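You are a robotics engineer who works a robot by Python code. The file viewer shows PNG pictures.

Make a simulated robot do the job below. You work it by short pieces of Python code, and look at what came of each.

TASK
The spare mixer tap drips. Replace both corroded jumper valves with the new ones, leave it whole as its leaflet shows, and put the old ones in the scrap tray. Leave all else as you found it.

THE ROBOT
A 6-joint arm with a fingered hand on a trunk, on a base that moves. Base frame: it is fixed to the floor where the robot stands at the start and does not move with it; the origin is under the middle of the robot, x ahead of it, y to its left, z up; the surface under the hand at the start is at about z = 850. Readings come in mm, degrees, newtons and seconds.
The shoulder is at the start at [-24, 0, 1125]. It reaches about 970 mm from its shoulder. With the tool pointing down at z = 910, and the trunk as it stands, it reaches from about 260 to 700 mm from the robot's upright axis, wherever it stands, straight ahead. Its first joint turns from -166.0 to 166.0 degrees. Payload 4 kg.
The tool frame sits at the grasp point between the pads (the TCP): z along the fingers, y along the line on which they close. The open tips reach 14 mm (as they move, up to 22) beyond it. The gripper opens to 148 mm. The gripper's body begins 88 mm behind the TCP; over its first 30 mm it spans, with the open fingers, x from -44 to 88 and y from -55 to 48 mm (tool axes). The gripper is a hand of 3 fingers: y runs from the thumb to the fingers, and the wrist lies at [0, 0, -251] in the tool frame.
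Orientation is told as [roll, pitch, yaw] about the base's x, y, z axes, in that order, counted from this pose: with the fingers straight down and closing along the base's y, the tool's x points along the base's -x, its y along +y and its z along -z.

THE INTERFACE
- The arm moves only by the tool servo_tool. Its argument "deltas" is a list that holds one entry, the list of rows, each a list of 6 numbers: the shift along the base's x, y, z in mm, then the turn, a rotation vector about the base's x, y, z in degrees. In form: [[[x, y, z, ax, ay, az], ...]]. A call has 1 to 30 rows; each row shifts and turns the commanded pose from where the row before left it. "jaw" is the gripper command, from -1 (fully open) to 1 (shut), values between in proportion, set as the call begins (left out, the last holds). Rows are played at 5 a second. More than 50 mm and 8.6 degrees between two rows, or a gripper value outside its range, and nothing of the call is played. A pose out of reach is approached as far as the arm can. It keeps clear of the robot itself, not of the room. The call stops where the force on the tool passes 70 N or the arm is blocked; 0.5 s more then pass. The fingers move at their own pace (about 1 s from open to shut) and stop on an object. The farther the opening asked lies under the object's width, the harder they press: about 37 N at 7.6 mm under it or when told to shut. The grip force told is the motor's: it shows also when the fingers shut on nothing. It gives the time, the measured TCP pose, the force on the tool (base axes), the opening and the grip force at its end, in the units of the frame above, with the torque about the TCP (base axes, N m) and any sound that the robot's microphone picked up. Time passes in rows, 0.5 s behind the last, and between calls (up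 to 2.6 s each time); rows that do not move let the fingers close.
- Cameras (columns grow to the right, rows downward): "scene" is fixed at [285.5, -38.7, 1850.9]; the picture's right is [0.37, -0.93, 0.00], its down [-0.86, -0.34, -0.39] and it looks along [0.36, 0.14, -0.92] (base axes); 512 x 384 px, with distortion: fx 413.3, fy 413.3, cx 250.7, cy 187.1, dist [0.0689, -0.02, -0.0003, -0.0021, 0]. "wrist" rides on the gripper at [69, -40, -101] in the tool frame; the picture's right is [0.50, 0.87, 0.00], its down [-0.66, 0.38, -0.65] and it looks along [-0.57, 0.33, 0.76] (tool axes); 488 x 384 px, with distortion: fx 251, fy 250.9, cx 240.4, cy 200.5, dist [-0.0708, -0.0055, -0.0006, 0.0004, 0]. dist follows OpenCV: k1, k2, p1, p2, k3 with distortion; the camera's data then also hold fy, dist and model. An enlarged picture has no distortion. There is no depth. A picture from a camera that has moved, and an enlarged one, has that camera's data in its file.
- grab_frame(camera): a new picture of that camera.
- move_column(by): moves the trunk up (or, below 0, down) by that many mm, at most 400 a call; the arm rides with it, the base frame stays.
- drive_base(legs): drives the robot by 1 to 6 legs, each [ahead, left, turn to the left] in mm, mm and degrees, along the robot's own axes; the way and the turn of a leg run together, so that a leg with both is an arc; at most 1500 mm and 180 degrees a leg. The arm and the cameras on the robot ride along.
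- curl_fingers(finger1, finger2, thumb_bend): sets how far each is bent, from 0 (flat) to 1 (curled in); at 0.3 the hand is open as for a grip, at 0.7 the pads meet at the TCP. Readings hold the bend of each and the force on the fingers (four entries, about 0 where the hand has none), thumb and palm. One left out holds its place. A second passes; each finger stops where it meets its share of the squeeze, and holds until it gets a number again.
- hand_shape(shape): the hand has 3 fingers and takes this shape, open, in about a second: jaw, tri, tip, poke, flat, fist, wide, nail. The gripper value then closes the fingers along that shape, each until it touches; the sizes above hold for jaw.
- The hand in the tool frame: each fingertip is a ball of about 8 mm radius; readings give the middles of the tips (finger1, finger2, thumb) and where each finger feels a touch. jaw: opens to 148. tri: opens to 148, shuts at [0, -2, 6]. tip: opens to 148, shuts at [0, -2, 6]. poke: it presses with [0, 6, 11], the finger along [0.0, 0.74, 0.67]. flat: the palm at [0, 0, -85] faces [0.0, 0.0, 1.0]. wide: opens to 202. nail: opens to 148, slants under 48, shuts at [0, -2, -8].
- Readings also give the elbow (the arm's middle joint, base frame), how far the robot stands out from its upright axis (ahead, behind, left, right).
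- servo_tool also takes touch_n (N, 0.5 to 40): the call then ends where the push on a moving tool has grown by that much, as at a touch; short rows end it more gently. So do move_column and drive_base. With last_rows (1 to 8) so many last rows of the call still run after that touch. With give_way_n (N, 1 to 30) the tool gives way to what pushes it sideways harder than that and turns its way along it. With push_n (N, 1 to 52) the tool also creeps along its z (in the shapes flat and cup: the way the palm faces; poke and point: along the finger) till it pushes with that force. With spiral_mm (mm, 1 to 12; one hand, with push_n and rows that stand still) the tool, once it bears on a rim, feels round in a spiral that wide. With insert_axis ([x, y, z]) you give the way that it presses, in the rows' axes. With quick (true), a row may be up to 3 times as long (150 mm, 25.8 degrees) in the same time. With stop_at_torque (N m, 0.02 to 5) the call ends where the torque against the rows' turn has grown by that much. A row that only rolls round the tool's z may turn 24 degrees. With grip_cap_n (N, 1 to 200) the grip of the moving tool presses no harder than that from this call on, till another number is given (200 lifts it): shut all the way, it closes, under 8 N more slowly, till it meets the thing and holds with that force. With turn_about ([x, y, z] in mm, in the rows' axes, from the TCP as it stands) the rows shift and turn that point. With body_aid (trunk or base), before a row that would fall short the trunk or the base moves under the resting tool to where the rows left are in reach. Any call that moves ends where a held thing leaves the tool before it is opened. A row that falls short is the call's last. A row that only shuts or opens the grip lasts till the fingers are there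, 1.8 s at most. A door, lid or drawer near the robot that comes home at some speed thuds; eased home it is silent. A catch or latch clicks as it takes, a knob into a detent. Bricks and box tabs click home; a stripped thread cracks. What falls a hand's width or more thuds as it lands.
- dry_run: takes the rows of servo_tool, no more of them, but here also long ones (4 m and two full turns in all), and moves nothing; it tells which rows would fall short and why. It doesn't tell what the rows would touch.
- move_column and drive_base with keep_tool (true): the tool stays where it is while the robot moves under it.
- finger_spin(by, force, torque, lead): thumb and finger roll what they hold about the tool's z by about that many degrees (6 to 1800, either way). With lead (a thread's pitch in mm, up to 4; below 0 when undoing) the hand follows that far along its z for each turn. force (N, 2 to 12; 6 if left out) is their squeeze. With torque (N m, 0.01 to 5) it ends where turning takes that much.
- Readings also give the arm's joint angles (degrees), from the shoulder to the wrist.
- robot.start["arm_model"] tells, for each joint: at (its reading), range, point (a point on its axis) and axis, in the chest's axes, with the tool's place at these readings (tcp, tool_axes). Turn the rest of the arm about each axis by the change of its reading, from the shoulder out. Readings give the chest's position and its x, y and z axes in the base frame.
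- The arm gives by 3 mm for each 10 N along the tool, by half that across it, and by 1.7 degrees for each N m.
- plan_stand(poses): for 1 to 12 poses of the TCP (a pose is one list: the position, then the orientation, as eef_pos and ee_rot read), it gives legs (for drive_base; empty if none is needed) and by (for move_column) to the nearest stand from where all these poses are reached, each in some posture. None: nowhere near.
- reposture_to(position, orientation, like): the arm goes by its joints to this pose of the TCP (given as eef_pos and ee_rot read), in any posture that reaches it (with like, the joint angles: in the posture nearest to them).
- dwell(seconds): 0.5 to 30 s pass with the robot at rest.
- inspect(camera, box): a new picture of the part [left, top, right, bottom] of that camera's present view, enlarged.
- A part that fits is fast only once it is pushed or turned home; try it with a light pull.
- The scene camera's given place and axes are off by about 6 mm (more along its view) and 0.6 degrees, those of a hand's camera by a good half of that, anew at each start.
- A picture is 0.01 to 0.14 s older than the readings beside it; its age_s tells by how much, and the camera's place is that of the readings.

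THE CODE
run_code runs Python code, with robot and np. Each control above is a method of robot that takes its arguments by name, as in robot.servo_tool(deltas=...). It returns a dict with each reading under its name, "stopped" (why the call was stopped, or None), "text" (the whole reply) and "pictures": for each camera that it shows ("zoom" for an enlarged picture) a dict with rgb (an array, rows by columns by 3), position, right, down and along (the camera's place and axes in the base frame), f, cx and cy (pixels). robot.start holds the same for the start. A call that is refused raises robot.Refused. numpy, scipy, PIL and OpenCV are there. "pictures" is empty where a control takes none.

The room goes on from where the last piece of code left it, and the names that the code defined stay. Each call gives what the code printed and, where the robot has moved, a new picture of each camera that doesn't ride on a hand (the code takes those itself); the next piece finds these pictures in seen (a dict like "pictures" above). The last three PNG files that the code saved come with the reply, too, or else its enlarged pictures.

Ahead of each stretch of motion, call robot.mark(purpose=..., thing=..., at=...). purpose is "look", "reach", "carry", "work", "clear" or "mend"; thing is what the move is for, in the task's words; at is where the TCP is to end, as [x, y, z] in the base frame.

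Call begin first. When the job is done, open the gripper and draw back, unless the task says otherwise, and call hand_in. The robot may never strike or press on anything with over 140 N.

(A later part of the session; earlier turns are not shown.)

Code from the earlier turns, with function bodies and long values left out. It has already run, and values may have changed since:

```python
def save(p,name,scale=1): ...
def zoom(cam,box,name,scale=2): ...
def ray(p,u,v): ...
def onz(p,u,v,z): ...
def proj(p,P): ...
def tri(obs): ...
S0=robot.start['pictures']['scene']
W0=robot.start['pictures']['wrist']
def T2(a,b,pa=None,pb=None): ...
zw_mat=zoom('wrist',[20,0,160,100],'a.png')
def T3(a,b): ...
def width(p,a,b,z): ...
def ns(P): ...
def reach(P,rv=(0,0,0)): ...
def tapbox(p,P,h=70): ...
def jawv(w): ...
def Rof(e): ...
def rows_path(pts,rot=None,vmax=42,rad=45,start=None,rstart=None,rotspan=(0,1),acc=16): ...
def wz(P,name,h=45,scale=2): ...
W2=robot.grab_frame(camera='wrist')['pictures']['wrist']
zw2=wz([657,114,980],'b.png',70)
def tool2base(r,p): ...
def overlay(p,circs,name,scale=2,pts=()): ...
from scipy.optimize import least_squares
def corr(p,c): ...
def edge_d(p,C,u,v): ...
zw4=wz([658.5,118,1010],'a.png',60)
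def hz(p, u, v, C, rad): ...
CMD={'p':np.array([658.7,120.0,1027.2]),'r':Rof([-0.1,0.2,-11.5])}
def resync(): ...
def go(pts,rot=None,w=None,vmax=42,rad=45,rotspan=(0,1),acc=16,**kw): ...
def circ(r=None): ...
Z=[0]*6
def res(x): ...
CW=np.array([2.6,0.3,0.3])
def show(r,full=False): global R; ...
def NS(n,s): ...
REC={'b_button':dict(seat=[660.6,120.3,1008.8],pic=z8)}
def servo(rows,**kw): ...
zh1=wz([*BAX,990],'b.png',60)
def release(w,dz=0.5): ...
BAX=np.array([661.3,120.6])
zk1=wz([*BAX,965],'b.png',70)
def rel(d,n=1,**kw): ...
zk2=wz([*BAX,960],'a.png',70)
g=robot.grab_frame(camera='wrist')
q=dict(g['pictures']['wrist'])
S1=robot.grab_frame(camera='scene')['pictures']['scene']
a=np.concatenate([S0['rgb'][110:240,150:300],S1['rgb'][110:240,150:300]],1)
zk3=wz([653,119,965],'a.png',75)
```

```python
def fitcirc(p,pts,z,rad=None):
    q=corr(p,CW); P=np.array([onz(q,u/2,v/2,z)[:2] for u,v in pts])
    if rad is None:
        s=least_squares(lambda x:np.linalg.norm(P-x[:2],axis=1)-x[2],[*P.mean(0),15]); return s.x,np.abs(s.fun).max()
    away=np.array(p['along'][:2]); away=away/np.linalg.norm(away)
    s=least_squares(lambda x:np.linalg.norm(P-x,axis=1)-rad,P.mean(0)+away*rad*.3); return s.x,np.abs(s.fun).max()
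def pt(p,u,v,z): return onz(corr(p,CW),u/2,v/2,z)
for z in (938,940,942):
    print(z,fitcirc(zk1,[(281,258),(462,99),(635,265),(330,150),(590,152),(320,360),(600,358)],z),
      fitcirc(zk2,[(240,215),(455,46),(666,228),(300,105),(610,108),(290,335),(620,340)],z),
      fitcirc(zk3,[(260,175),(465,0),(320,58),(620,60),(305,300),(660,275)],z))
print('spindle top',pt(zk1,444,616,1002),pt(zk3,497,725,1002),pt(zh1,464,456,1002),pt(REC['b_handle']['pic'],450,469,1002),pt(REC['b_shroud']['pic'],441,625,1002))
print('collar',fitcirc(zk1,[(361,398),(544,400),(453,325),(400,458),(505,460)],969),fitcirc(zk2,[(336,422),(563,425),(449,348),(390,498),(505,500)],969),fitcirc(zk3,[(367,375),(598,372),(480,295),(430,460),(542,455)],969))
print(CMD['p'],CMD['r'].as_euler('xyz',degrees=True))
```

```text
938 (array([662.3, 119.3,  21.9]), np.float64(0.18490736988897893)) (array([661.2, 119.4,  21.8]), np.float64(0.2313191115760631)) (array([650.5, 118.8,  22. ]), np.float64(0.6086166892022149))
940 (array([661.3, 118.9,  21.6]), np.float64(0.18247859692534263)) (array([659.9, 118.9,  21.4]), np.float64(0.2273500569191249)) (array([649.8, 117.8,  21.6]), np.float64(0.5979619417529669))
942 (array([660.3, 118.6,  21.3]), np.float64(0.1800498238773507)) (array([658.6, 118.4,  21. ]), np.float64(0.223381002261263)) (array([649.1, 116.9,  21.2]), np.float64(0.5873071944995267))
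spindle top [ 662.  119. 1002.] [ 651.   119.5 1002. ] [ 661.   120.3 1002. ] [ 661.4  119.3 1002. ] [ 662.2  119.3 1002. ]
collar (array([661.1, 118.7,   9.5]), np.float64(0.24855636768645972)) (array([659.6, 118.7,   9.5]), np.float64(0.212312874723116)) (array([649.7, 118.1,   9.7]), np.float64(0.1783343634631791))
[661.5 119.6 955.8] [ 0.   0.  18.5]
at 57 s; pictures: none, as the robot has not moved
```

```python
def toolM(e): return Rof(e).as_matrix()@np.diag([-1,1,-1.])
M0=toolM(robot.start['ee_rot'])
CAM_T=M0.T@(W0['position']-np.array(robot.start['eef_pos'])); CAM_A=M0.T@np.stack([W0['right'],W0['down'],W0['along']],1)
print(CAM_T,np.round(CAM_A,3).tolist())
def tcp_of(p):
    M=np.stack([p['right'],p['down'],p['along']],1)@np.linalg.inv(CAM_A); return p['position']-M@CAM_T, M
def intool(p,P):
    t,M=tcp_of(p); return np.linalg.solve(M,np.array(P)-t)
for n,p,mid,f2 in (('zw2',zw2,(182+706)/2,None),('zw4',zw4,487,495),('park',REC['b_button']['parkpic'],(299+635)/2,482),('zh1',zh1,(91+852)/2,None),('zk1',zk1,(215+691)/2,462),('zk2',zk2,443,449),('zk3',zk3,(128+659)/2,None),('shp',REC['b_shroud']['parkpic'],(238+723)/2,486),('hp',REC['b_handle']['parkpic'],(167+759)/2,472)):
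    t,M=tcp_of(p); q=corr(p,CW)
    print(n,t,'f',p['f'],'cx',p['cx'],'axis u',proj(q,t+M@[13,-7.5,6])[0]*2,'mid',mid,'| f2 pred',proj(q,t+M@[-26,15,6])[0]*2,f2)
```

```text
[  68.2  -41.4 -100.5] [[0.502, -0.653, -0.566], [0.865, 0.38, 0.329], [0.001, -0.655, 0.756]]
zw2 [ 656.9  115.6 1054.7] f 663.5 cx 245.3 axis u 480.3194385028737 mid 444.0 | f2 pred 481.1397344655727 None
zw4 [ 657.6  122.9 1027.8] f 792.7 cx 265.0 axis u 517.4998320712625 mid 487 | f2 pred 518.4515068224014 495
park [623.5 -24.4 864.3] f 795.0 cx 258.2 axis u 503.975491684236 mid 467.0 | f2 pred 504.95729581296945 482
zh1 [ 660.5  123.9 1017. ] f 791.2 cx 258.3 axis u 504.3344223281417 mid 471.5 | f2 pred 505.2758436543051 None
zk1 [661.2 121.4 989.7] f 672.2 cx 242.5 axis u 474.44659825663103 mid 453.0 | f2 pred 475.2355570165387 462
zk2 [661.1 120.4 954. ] f 677.8 cx 236.8 axis u 462.9332287511876 mid 443 | f2 pred 463.76705133930284 449
zk3 [661.3 121.1 950.6] f 631.4 cx 208.3 axis u 406.79834757804684 mid 393.5 | f2 pred 407.52657381882494 None
shp [456.7  17.4 879.1] f 679.3 cx 254.9 axis u 499.07645575517023 mid 480.5 | f2 pred 499.9207804613359 486
hp [538.2  -5.4 864.6] f 679.3 cx 249.4 axis u 488.1907369437115 mid 463.0 | f2 pred 489.022622308193 472
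at 57 s; pictures: none, as the robot has not moved
```

```python
CAM_T=np.array([69,-40,-101.]); CW=np.array([3.0,0.3,0.3])
def circ_rel(p,pts,rad,z0):
    # centre of a level circle of known radius, from the picture's own TCP (base axes)
    q=corr(p,CW); t,M=tcp_of(p); n=M[:,2]
    def res(x):
        out=[]
        for u,v in pts:
            P=onz(q,u/2,v/2,x[2]); out.append(np.linalg.norm(P[:2]-x[:2])-rad)
        return out
    c,_=fitcirc(p,pts,z0,rad); s=least_squares(res,[*c,z0]); return s.x-t, s.x, np.abs(s.fun).max()
print(circ_rel(zk3,[(260,175),(465,0),(320,58),(620,60),(305,300),(660,275)],21.5,940))
resync()
robot.mark(purpose='mend',thing='cold headwork: grip its collar on the new axis',at=[649.5,119,968])
go([CMD['p']+[-3,-0.5,8],CMD['p']+[-13,-2.1,18]],rot=[0,0,0],vmax=12,rad=5)
zk4=wz([649.5,119,965],'a.png',70)
```

```text
(array([-13.2,  -2.2,  -9.4]), array([649.3, 117.8, 940.7]), np.float64(0.5992300175892957))
t 57.7 pos [647.9, 116.0, 973.6] rot [0.5, -0.4, -0.3] F [0.3, -0.7, -0.2] T [0.01, 0.03, -0.04] open 56.0 grip 0.1 stopped None
at 58 s; pictures: scene, a.png
```

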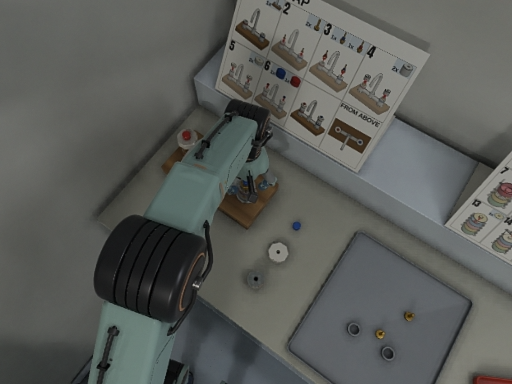

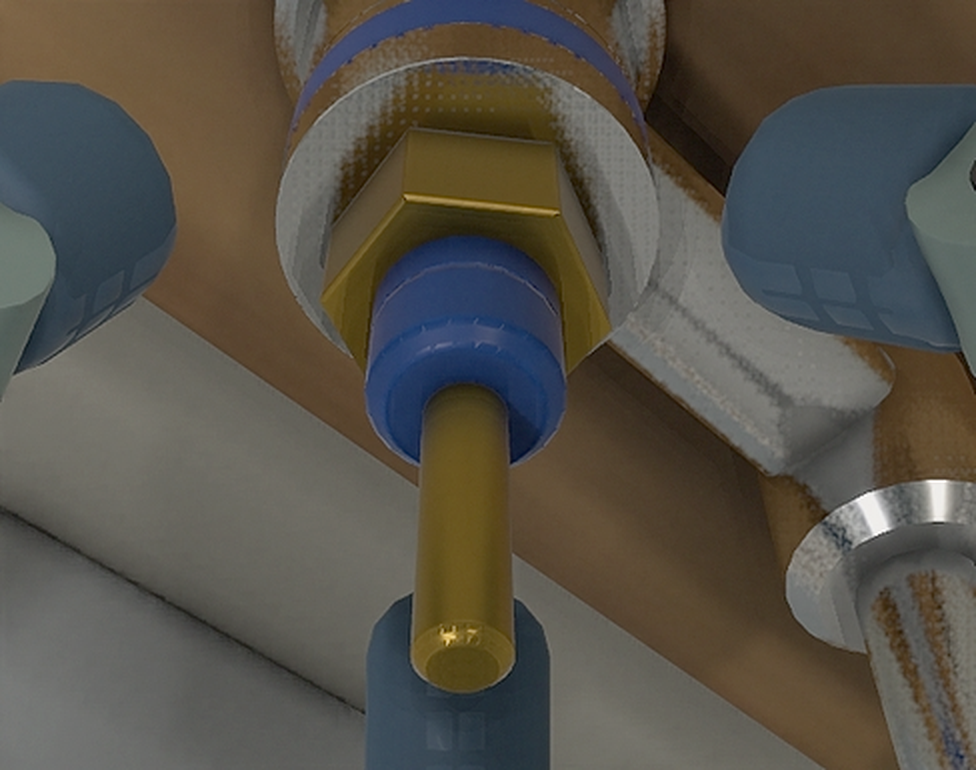

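```python
CMD['p']=np.array([648.5,117.5,973.8]); CMD['r']=Rof([0.6,-0.45,-0.4])
d,Cc,e=circ_rel(zk4,[(276,215),(468,57),(660,225),(330,110),(615,112),(330,335),(620,328)],21.5,940); print(d,Cc,e)
def hexang(p,a,b,z):
    A=pt(p,*a,z);B=pt(p,*b,z); v=B-A; return (np.degrees(np.arctan2(v[1],v[0]))-90)%60, np.linalg.norm(v)
print(hexang(zk4,(405,198),(559,213),953),hexang(zk2,(368,208),(545,214),953),hexang(zk3,(470,139),(625,208),953))
go([CMD['p']+[d[0],d[1],d[2]+27.5]],rot=[0,0,0],vmax=8)
zk5=wz([649.5,119,965],'a.png',70)
```

```text
[ -0.7   1.3 -32.2] [647.2 118.6 940.5] 0.27663848992965967
(np.float64(23.355102704331173), np.float64(15.54415180989407)) (np.float64(19.341390627747316), np.float64(15.61641351299878)) (np.float64(23.19225352368599), np.float64(15.818233038833672))
t 58.3 pos [647.6, 119.3, 967.1] rot [0.3, 0.2, 0.5] F [0.2, 0.0, -0.1] T [0.02, -0.04, 0.04] open 56.0 grip 0.1 stopped None
at 58 s; pictures: scene, a.png
```

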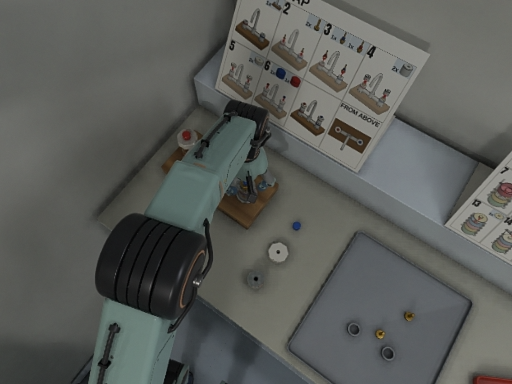

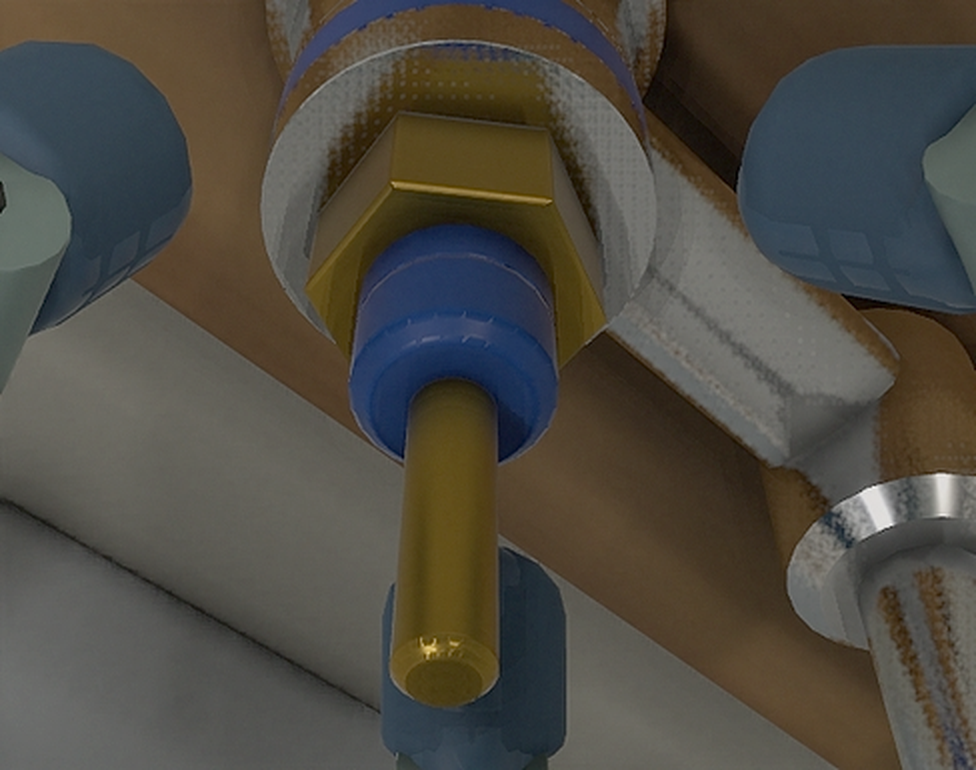

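```python
print(circ_rel(zk5,[(261,200),(460,39),(657,210),(315,95),(610,97),(315,320),(617,316)],21.5,940), pt(zk5,444,682,1002))
robot.mark(purpose='work',thing='cold headwork: unscrew',at=list(R['eef_pos']))
show(robot.finger_spin(by=-80,force=8,lead=-2),True); circ()
zk6=wz([649.5,119,965],'a.png',70)
```

```text
(array([  0.3,  -1.2, -26.8]), array([648.2, 117.9, 938.7]), np.float64(0.3211102188472452)) [ 648.8  117.9 1002. ]
time: 73.0
eef_pos: [648.1, 119.1, 967.2]
ee_rot: [0.1, -0.5, 20.3]
ft_force: [0.1, -1.3, -0.6]
mean force: [-0.05, -0.09, 0.18]
ft_torque: [0.01, 0.0, -0.01]
opening: 26.7
finger_force: 0.1
shape: tip
bend: [0.63, 0.63, 0.62]
finger forces: [0.0, 0.0, 0.0, 0.0, 0.0, 0.1]
fingertips: [[18.0, 10.5, 6.9], [-17.8, 10.1, 6.8], [0.0, -21.7, 6.1]]
joint angles: [-2.9, 33.7, 0.0, 82.9, -0.4, 55.5, -107.3]
elbow: [339.5, 102.0, 1386.4]
trunk travel left (down, up): [-275.0, 42.0]
robot x, y, heading: [90.4, 88.8, 0.2]
stands out: [610.0, 278.0, 345.0, 260.0]
chest position: [34.6, 90.6, 1130.2]
chest axes: [[0.9912, -0.0018, -0.1322], [0.0018, 1.0, 0.0], [0.1322, -0.0002, 0.9912]]
fingers rolled: -80.0
strokes: 2
   tips [[18.0, 10.5, 6.9], [-17.8, 10.1, 6.8], [0.0, -21.7, 6.1]] bend [0.63, 0.63, 0.62] ff [0.0, 0.0, 0.0, 0.0, 0.0, 0.1] centre(tool) [ 0.2 -0.7] dia 26.0 centre(base) [648.2 118.4 960.6]
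at 73 s; pictures: scene, a.png
```

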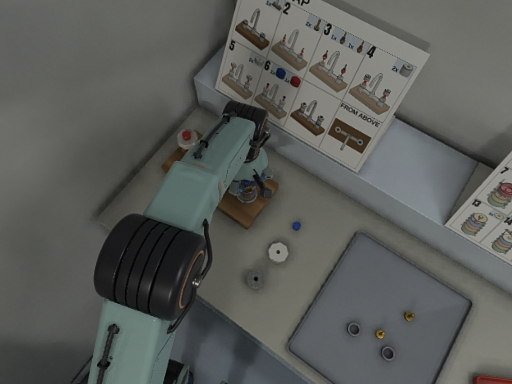

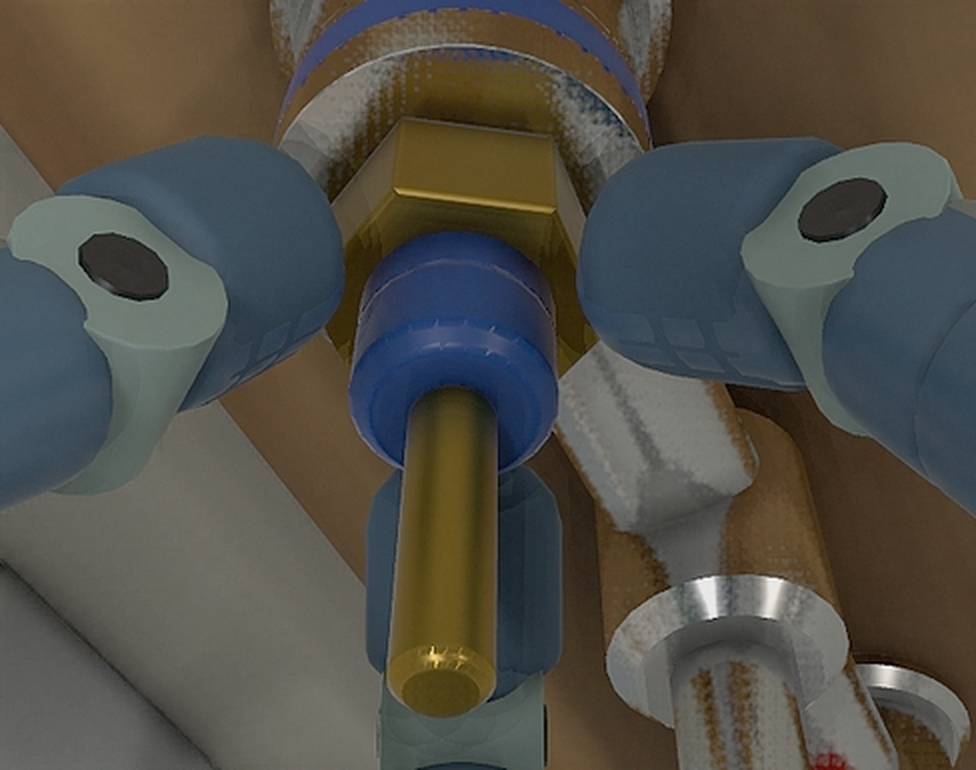

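```python
def knuckle(p,u,v,off=11):
    o,d=ray(corr(p,CW),u,v); t,M=tcp_of(p); o=np.linalg.solve(M,o-t); d=np.linalg.solve(M,d)
    e=np.array([np.cos(np.radians(30)),np.sin(np.radians(30)),0]); n=np.array([e[1],-e[0],0])
    k=(off-o@n)/(d@n); P=o+k*d; return round(P@e,1),round(P[2],1)
print('w148',knuckle(W0,441,182.5),knuckle(W0,419,114),'w58',knuckle(W2,402.5,184),knuckle(W2,335,142))
g=robot.grab_frame(camera='wrist')['pictures']['wrist']; q=dict(g); q['rgb']=np.clip((q['rgb']/255.)**0.7*280,0,255); save(q,'a.png',2)
print(circ_rel(zk6,[(466,44),(320,100),(615,102),(276,150),(650,152)],21.5,940), pt(zk6,443,692,1002))
print(robot.dry_run(deltas=[[[0,0,0,0,0,-90]]])['text'][:100]); print(robot.dry_run(deltas=[[[0,0,0,0,0,55]]])['text'][:100])
```

```text
w148 (np.float64(68.2), np.float64(-52.6)) (np.float64(79.0), np.float64(-21.4)) w58 (np.float64(60.4), np.float64(-48.3)) (np.float64(50.9), np.float64(-15.9))
(array([ -1.4,  -2. , -22.9]), array([647.3, 116.8, 943.6]), np.float64(0.2950976643329106)) [ 650.  119. 1002.]
every row is in reach
fingertips at the last pose, as now bent (base frame): [[652.0, 140.0, 962.0],
every row is in reach
fingertips at the last pose, as now bent (base frame): [[633.0, 105.0, 962.0],
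at 73 s; pictures: scene, a.png
```

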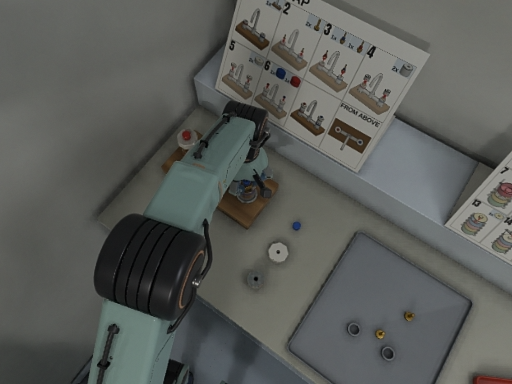

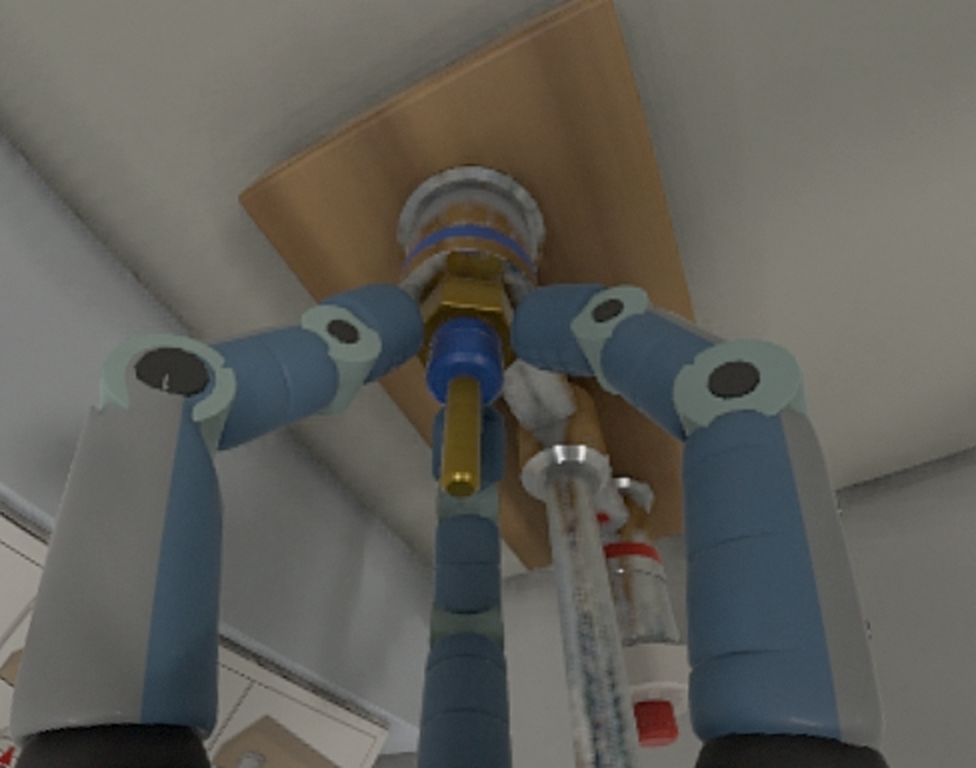

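```python
CMD['p']=np.array([647.8,118.8,968.5]); CMD['r']=Rof([0,0,20.])
def yaw(): return CMD['r'].as_euler('xyz',degrees=True)[2]
def rollrows(a,step=23.8):
    n=max(1,int(np.ceil(abs(a)/step))); ax=CMD['r'].apply([0,0,1.]); return [[0,0,0,*(ax*a/n)]]*n
def undo_stroke(lo,hi,first=False,pull=3.0,rise=0.8,cap=9):
    if first: servo(rollrows(lo-yaw()))
    else: servo([Z,[0,0,rise-pull,0,0,0]]+rollrows(lo-yaw()),jaw=jawv(28))
    servo([Z]+rollrows(hi-yaw())+[[0,0,pull,0,0,0],Z,Z,Z],jaw=1,grip_cap_n=cap); circ()
undo_stroke(-70,72,first=True)
zk7=wz([649,119,965],'a.png',70)
```

```text
t 74.3 pos [648.1, 119.6, 967.6] rot [-0.1, -0.2, -69.8] F [-0.9, -0.4, -0.5] T [0.01, 0.01, 0.0] open 26.7 grip 0.0 stopped None
t 77.1 pos [648.7, 118.6, 970.6] rot [0.3, -0.2, 72.1] F [-1.7, 0.0, -4.2] T [0.02, 0.05, -0.01] open 13.6 grip 8.5 stopped None
   > mean force: [-1.5, -0.75, -3.51]
   > touch: [[11.3, 9.1, 13.3], [-12.6, 4.4, 14.0], [-0.2, -8.3, 6.5]]
   tips [[14.5, 7.6, 6.1], [-13.5, 8.3, 6.8], [0.0, -15.1, 6.1]] bend [0.65, 0.66, 0.66] ff [8.8, 7.6, 0.0, 0.0, 6.7, 0.0] centre(tool) [0.3 0.7] dia 15.6 centre(base) [647.9 118.5 964.3]
at 77 s; pictures: scene, a.png
```

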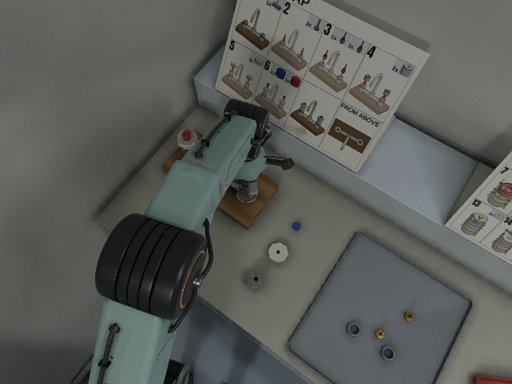

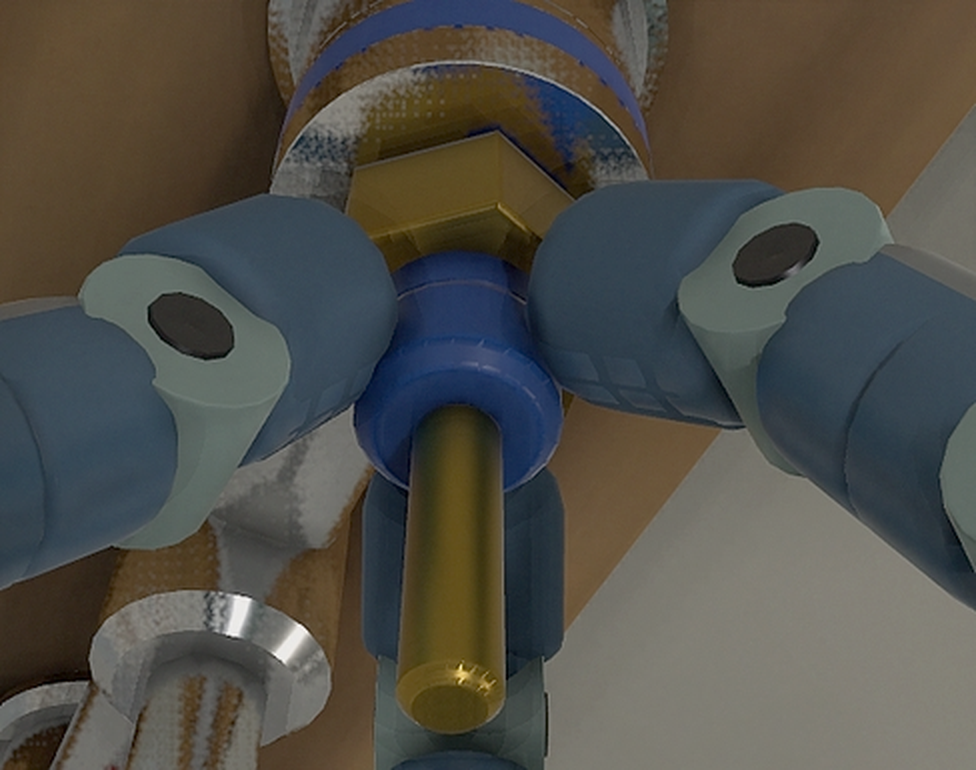

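```python
undo_stroke(-70,72,rise=2.8)
zk8=wz([649,119,965],'a.png',70)
print(R['mean force'] if 'mean force' in R else R.keys())
```

```text
t 79.8 pos [647.1, 118.7, 971.2] rot [-0.2, -0.2, -69.6] F [0.6, -0.1, -0.3] T [0.0, 0.01, 0.02] open 27.8 grip 0.0 stopped None
t 82.5 pos [648.1, 118.8, 972.0] rot [0.1, 0.1, 72.8] F [1.4, -2.7, -5.8] T [-0.02, -0.02, -0.01] open 13.4 grip 8.6 stopped None
   > mean force: [0.64, -1.96, -5.36]
   > touch: [[9.0, 5.2, 6.3], [-6.9, 5.1, 6.2], [0.3, -8.1, 6.2]]
   tips [[12.8, 7.7, 5.1], [-11.5, 7.8, 5.9], [0.7, -14.9, 6.2]] bend [0.66, 0.66, 0.66] ff [8.1, 7.1, 0.0, 0.0, 8.7, 0.1] centre(tool) [ 0.6 -0.3] dia 13.2 centre(base) [648.2 118.1 966.3]
[0.64, -1.96, -5.36]
at 83 s; pictures: scene, a.png
```

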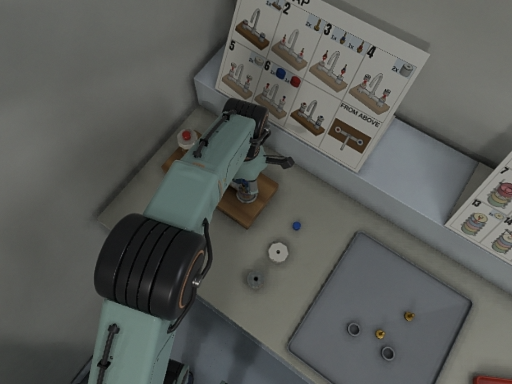

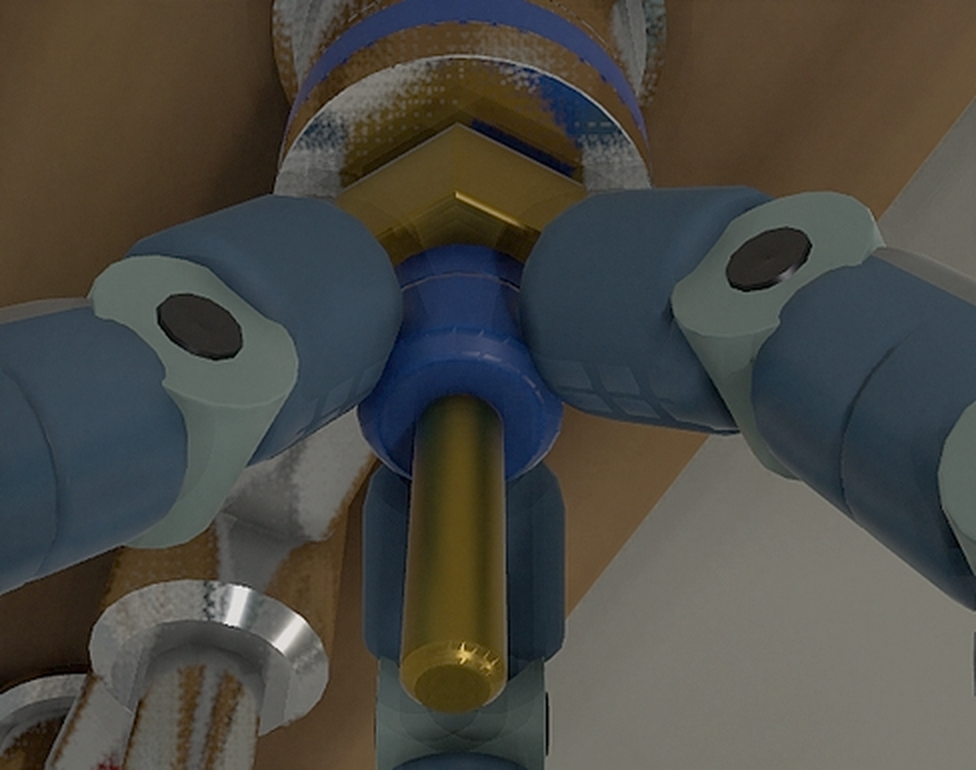

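```python
nst=2
for i in range(3):
    undo_stroke(-70,72,rise=0.6); nst+=1
    if R['mean force'][2]>-2.2: break
print('strokes',nst)
zk9=wz([649,119,965],'a.png',70)
```

```text
t 86.0 pos [647.1, 118.8, 971.1] rot [0.0, -0.4, -69.9] F [-0.2, -0.1, -0.3] T [-0.01, 0.01, -0.02] open 27.5 grip 0.1 stopped None
t 88.8 pos [648.8, 119.9, 972.8] rot [0.1, -0.1, 72.4] F [0.4, -2.0, -5.1] T [0.03, -0.08, -0.02] open 12.0 grip 8.7 stopped None
   > mean force: [0.47, -2.21, -4.84]
   > touch: [[8.5, 3.9, 6.1], [-8.3, 5.0, 5.8], [1.3, -8.6, 7.0]]
   tips [[13.1, 7.1, 6.2], [-13.2, 6.7, 6.2], [0.2, -14.3, 7.1]] bend [0.66, 0.66, 0.67] ff [7.9, 7.4, 0.0, 0.0, 9.6, 0.0] centre(tool) [0.  0.4] dia 13.4 centre(base) [648.4 120.  966.3]
t 92.0 pos [648.3, 119.8, 971.8] rot [-0.1, -0.4, -69.5] F [-0.3, -0.3, -0.3] T [0.01, 0.01, 0.02] open 28.6 grip 0.1 stopped None
t 94.7 pos [648.1, 117.6, 973.2] rot [0.2, -0.2, 72.4] F [-1.2, -0.2, -6.8] T [-0.01, 0.0, -0.02] open 14.1 grip 8.9 stopped None
   > mean force: [-1.34, -1.3, -5.71]
   > touch: [[8.0, 4.2, 5.4], [-8.2, 4.6, 6.5], [0.0, -10.0, 6.5]]
   tips [[13.0, 6.6, 5.0], [-13.5, 8.6, 6.4], [-0.8, -14.9, 6.0]] bend [0.67, 0.66, 0.66] ff [7.0, 7.5, 0.0, 0.0, 7.8, 0.0] centre(tool) [-0.8  0.3] dia 14.4 centre(base) [648.1 118.5 967.4]
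t 98.2 pos [649.3, 118.1, 973.6] rot [-0.2, -0.4, -69.8] F [0.3, 0.7, 0.4] T [0.0, 0.04, 0.02] open 27.3 grip 0.0 stopped None
t 101.0 pos [648.4, 119.5, 973.4] rot [0.1, -0.4, 72.5] F [-1.0, -0.3, -5.3] T [0.09, 0.04, 0.02] open 11.9 grip 9.0 stopped None
   > mean force: [-0.08, -0.61, -4.01]
   > touch: [[8.8, 5.3, 5.9], [-10.2, 4.7, 11.3], [1.0, -8.6, 6.8]]
   tips [[13.2, 7.8, 5.9], [-12.8, 7.3, 6.6], [-0.6, -15.3, 6.2]] bend [0.66, 0.66, 0.67] ff [8.4, 8.0, 0.1, 0.1, 8.7, 0.0] centre(tool) [ 0.3 -0.2] dia 14.3 centre(base) [648.5 119.2 967.2]
strokes 5
at 101 s; pictures: scene, a.png
```

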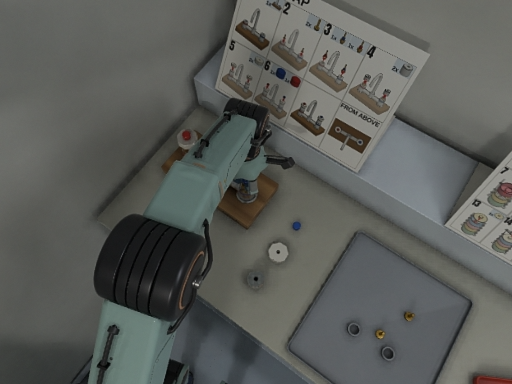

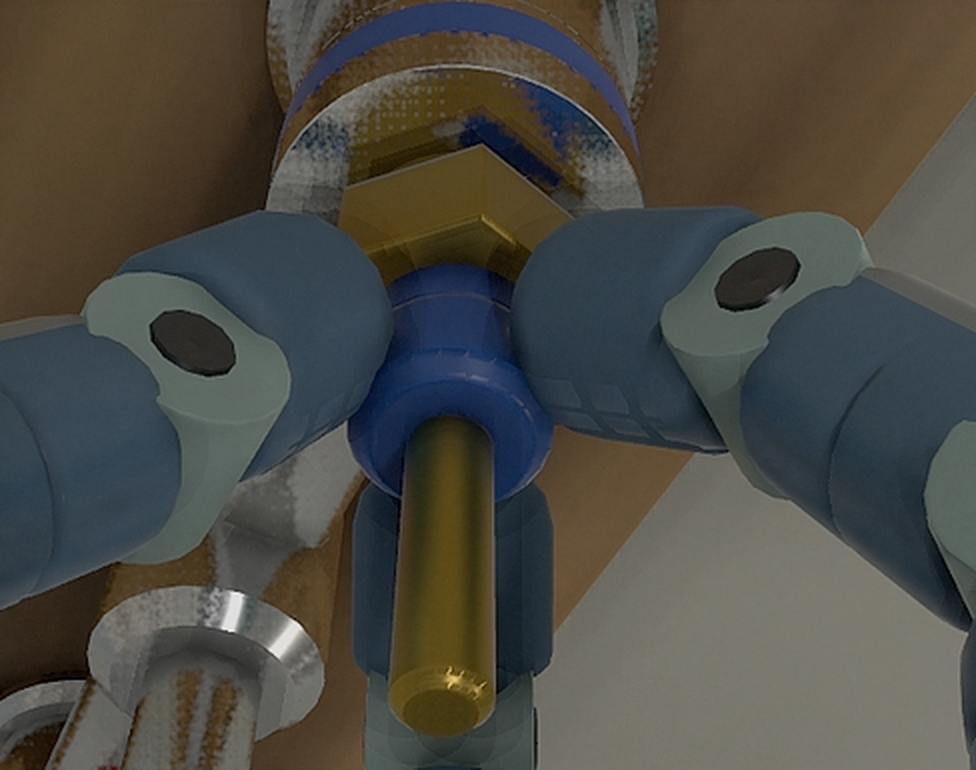

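```python
for i in range(3):
    undo_stroke(-70,72,rise=0.9); nst+=1
    if R['mean force'][2]>-2.2: break
print('strokes',nst)
zk9=wz([649,119,965],'a.png',70)
```

```text
t 104.1 pos [647.9, 120.0, 973.5] rot [0.0, -0.3, -69.8] F [-0.1, -0.1, -0.2] T [-0.01, -0.01, -0.01] open 27.2 grip 0.1 stopped None
t 106.8 pos [648.0, 116.8, 975.1] rot [0.0, 0.2, 72.8] F [1.0, -2.6, -5.0] T [-0.01, -0.04, -0.07] open 12.3 grip 8.7 stopped None
   > mean force: [0.04, -2.45, -5.35]
   > touch: [[8.3, 4.1, 6.0], [-8.2, 4.9, 6.3], [0.5, -9.6, 7.3]]
   tips [[12.0, 7.2, 5.4], [-13.0, 7.9, 5.8], [0.7, -14.6, 7.5]] bend [0.67, 0.66, 0.67] ff [7.6, 6.7, 0.0, 0.1, 9.4, 0.0] centre(tool) [-0.7 -0. ] dia 13.3 centre(base) [648.2 117.4 968.9]
t 109.9 pos [648.0, 118.7, 975.3] rot [0.0, -0.3, -69.8] F [0.3, -0.4, 0.3] T [-0.01, 0.0, -0.02] open 28.3 grip 0.1 stopped None
t 112.7 pos [647.6, 118.2, 975.6] rot [0.1, 0.0, 72.7] F [-0.3, -1.8, -5.1] T [-0.01, 0.0, -0.01] open 15.7 grip 8.8 stopped None
   > mean force: [-0.17, -2.87, -3.9]
   > touch: [[7.9, 3.6, 6.1], [-8.0, 4.2, 4.9], [-0.1, -10.7, 5.3]]
   tips [[14.1, 6.9, 5.9], [-12.9, 7.2, 5.3], [0.7, -14.8, 5.1]] bend [0.66, 0.67, 0.65] ff [8.2, 6.2, 0.0, 0.1, 8.6, 0.1] centre(tool) [0.5 0.3] dia 14.2 centre(base) [647.2 117.8 970.2]
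t 115.7 pos [648.1, 119.1, 975.8] rot [0.0, -0.2, -69.7] F [-0.2, -0.1, -0.8] T [-0.01, -0.01, -0.02] open 27.9 grip 0.0 stopped None
t 118.5 pos [649.0, 118.3, 976.5] rot [-0.1, -0.3, 72.8] F [-1.8, -3.1, -4.6] T [-0.03, 0.01, -0.03] open 14.2 grip 9.4 stopped None
   > mean force: [-1.59, -2.66, -5.32]
   > touch: [[8.4, 4.2, 5.5], [-8.0, 3.8, 6.0], [-0.5, -9.4, 5.7]]
   tips [[13.1, 7.6, 5.8], [-13.0, 8.0, 5.7], [0.3, -14.5, 6.6]] bend [0.66, 0.66, 0.66] ff [8.9, 6.4, 0.0, 0.1, 8.5, 0.0] centre(tool) [-0.1  0.5] dia 13.9 centre(base) [648.6 118.5 970.5]
strokes 8
at 119 s; pictures: scene, a.png
```

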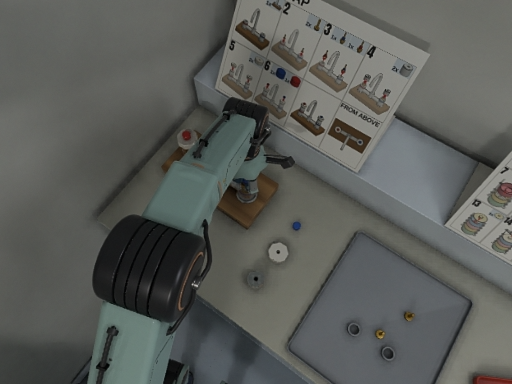

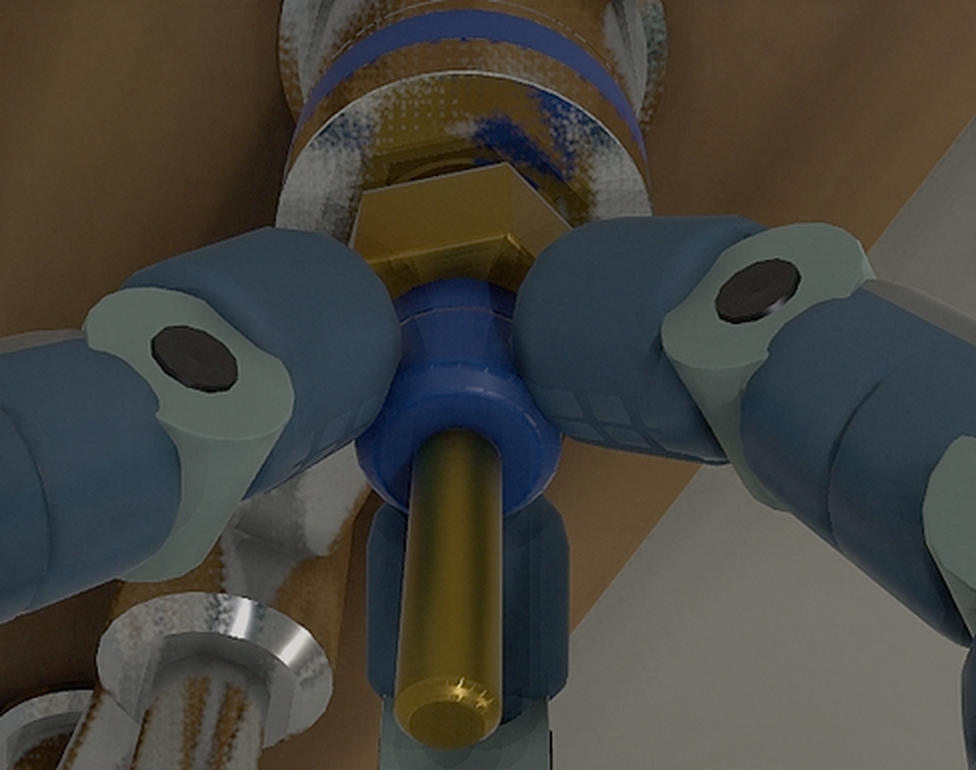

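```python
def undo_stroke(lo,hi,first=False,pull=3.0,rise=0.75,cap=9,shift=(0,0)):
    if first: servo(rollrows(lo-yaw()))
    else: servo([Z,[*shift,rise-pull,0,0,0]]+rollrows(lo-yaw()),jaw=jawv(28))
    servo([Z]+rollrows(hi-yaw())+[[0,0,pull,0,0,0],Z,Z,Z],jaw=1,grip_cap_n=cap); circ()
for i in range(3):
    undo_stroke(-70,72,shift=(-0.2,-0.6) if i==0 else (0,0)); nst+=1
    if R['mean force'][2]>-2.4: break
print('strokes',nst)
zk9=wz([649,119,965],'a.png',70)
```

```text
t 121.6 pos [648.8, 118.5, 976.5] rot [0.0, -0.1, -69.8] F [-0.6, 0.4, 0.2] T [-0.01, 0.0, 0.03] open 27.9 grip 0.1 stopped None
t 124.8 pos [648.7, 117.3, 977.4] rot [0.2, 0.1, 72.7] F [-0.7, -1.2, -5.4] T [-0.02, 0.01, -0.02] open 15.7 grip 9.9 stopped None
   > mean force: [0.31, -2.09, -5.2]
   > touch: [[7.9, 5.5, 5.8], [-8.3, 5.2, 5.7], [0.1, -8.8, 5.2]]
   tips [[13.5, 7.8, 5.5], [-14.3, 7.4, 4.7], [-0.2, -15.0, 5.7]] bend [0.67, 0.66, 0.66] ff [7.3, 6.8, 0.0, 0.0, 6.5, 0.0] centre(tool) [-0.3  0.6] dia 15.2 centre(base) [648.2 117.8 972.1]
t 127.9 pos [648.5, 117.2, 977.3] rot [-0.2, -0.2, -69.8] F [-0.5, -0.6, 0.7] T [0.04, -0.06, 0.01] open 28.8 grip 0.0 stopped None
t 131.2 pos [648.0, 118.4, 979.1] rot [0.1, -0.1, 72.3] F [-0.4, -0.1, -0.5] T [0.02, -0.02, 0.0] open 16.0 grip 6.1 stopped None
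   > mean force: [0.1, 0.03, -0.78]
   > touch: [[9.0, 4.1, 6.1], [-8.3, 5.5, 6.9], [0.9, -8.9, 4.8]]
   tips [[14.1, 6.6, 6.0], [-13.0, 6.8, 5.2], [0.8, -15.0, 4.6]] bend [0.66, 0.66, 0.65] ff [6.3, 4.8, 0.0, 0.0, 5.2, 0.0] centre(tool) [0.5 0.1] dia 14.2 centre(base) [647.8 118.  973.8]
strokes 10
at 131 s; pictures: scene, a.png
```

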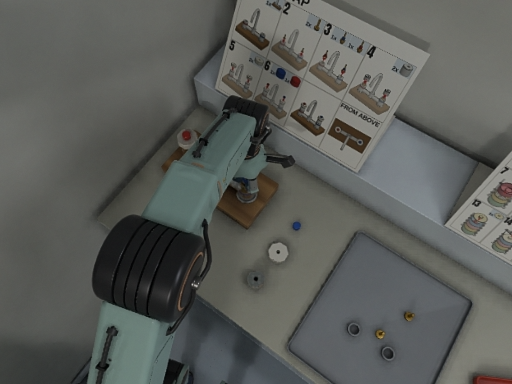

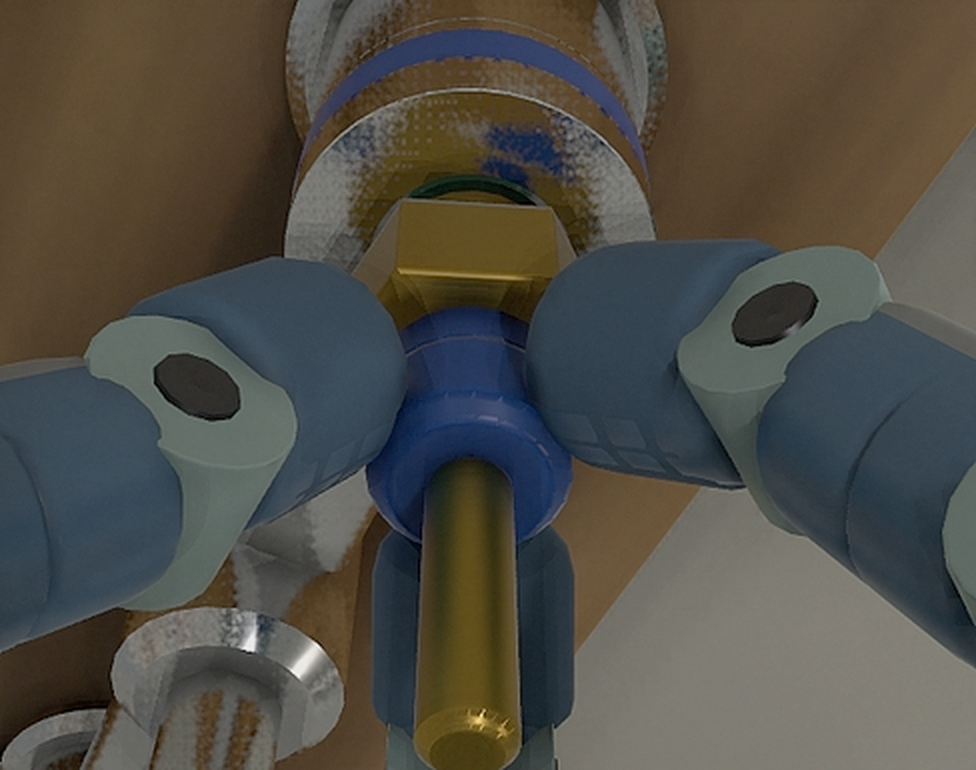

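```python
REC['b_head']['free']=dict(cmd=CMD['p'].copy(),r=R,pic=zk9)
print(CMD['p'])
ring2=onz(corr(zw_mat,CW),786/2,451/2,863)[:2]; ring1=onz(corr(zw_mat,CW),424/2,140/2,863)[:2]
J1=onz(corr(zw_mat,CW),545/2,367/2,859)[:2]; J2=onz(corr(zw_mat,CW),298/2,500/2,859)[:2]
print(ring2,ring1,J1,J2)
robot.mark(purpose='carry',thing='cold headwork',at=[*ring2,893])
c=CMD['p'][:2].copy()
go([[*c,1015]],vmax=12,acc=6,touch_n=6) if False else go([[*c,1015]],vmax=12,acc=6)
zl=wz([*c,960],'a.png',70)
```

```text
[647.6 118.2 980.3]
[ 439.8 -232.3] [ 419.8 -316.6] [ 452.9 -289.1] [ 516.  -341.1]
t 132.4 pos [647.9, 118.2, 1014.3] rot [0.1, -0.1, 72.3] F [-1.0, 0.0, -0.6] T [-0.03, 0.04, 0.01] open 16.6 grip 9.3 stopped None
   > touch: [[9.6, 4.0, 5.6], [-7.8, 5.8, 3.9], [0.6, -8.9, 5.0]]
at 132 s; pictures: scene, a.png
```

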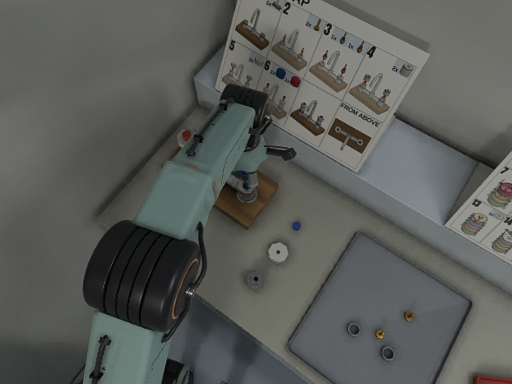

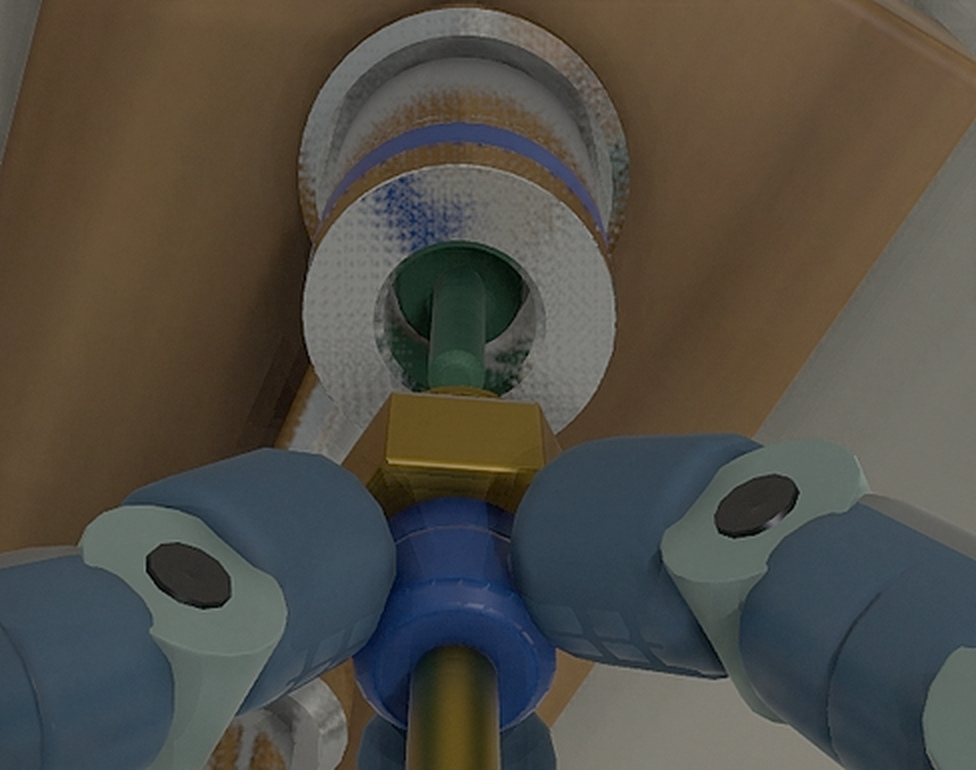

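```python
d,Cc,e=circ_rel(zl,[(303,312),(460,164),(616,320),(345,208),(575,212),(335,405),(585,410)],21.5,940); print(d,Cc,e)
print(fitcirc(zl,[(303,312),(460,164),(616,320),(345,208),(575,212),(335,405),(585,410)],940), fitcirc(zl,[(374,315),(460,240),(546,320),(400,262),(520,264),(395,370),(525,372)],940))
for z in (950,954,958,962): print(z,pt(zl,455,372,z))
robot.mark(purpose='carry',thing='cold headwork',at=[*ring2,893])
go([[625,60,1015],[*ring2,965],[*ring2,935]],rot=[0,0,-11],rad=40)
zr=wz([*ring2,880],'a.png',70)
g=robot.grab_frame(camera='wrist')['pictures']['wrist']; q=dict(g); q['rgb']=np.clip((q['rgb']/255.)**0.7*280,0,255); save(q,'b.png',2)
zsb=zoom('scene',[215,150,285,215],'c.png')
```

```text
[  0.5  -1.4 -72.7] [648.8 118.2 940.4] 0.23299877317010598
(array([648.8, 118.4,  21.6]), np.float64(0.23252770469266437)) (array([648.9, 118. ,  11.6]), np.float64(0.17757636759021267))
950 [649.  120.4 950. ]
954 [649.3 118.4 954. ]
958 [649.6 116.5 958. ]
962 [650.  114.6 962. ]
t 135.4 pos [440.9, -233.3, 936.6] rot [0.0, 0.2, -10.5] F [0.4, -1.0, -0.6] T [0.03, 0.01, 0.02] open 16.2 grip 8.8 stopped None
   > touch: [[8.6, 3.9, 6.2], [-7.8, 5.0, 4.4], [1.0, -10.7, 5.4]]
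at 135 s; pictures: scene, a.png, b.png, c.png
```

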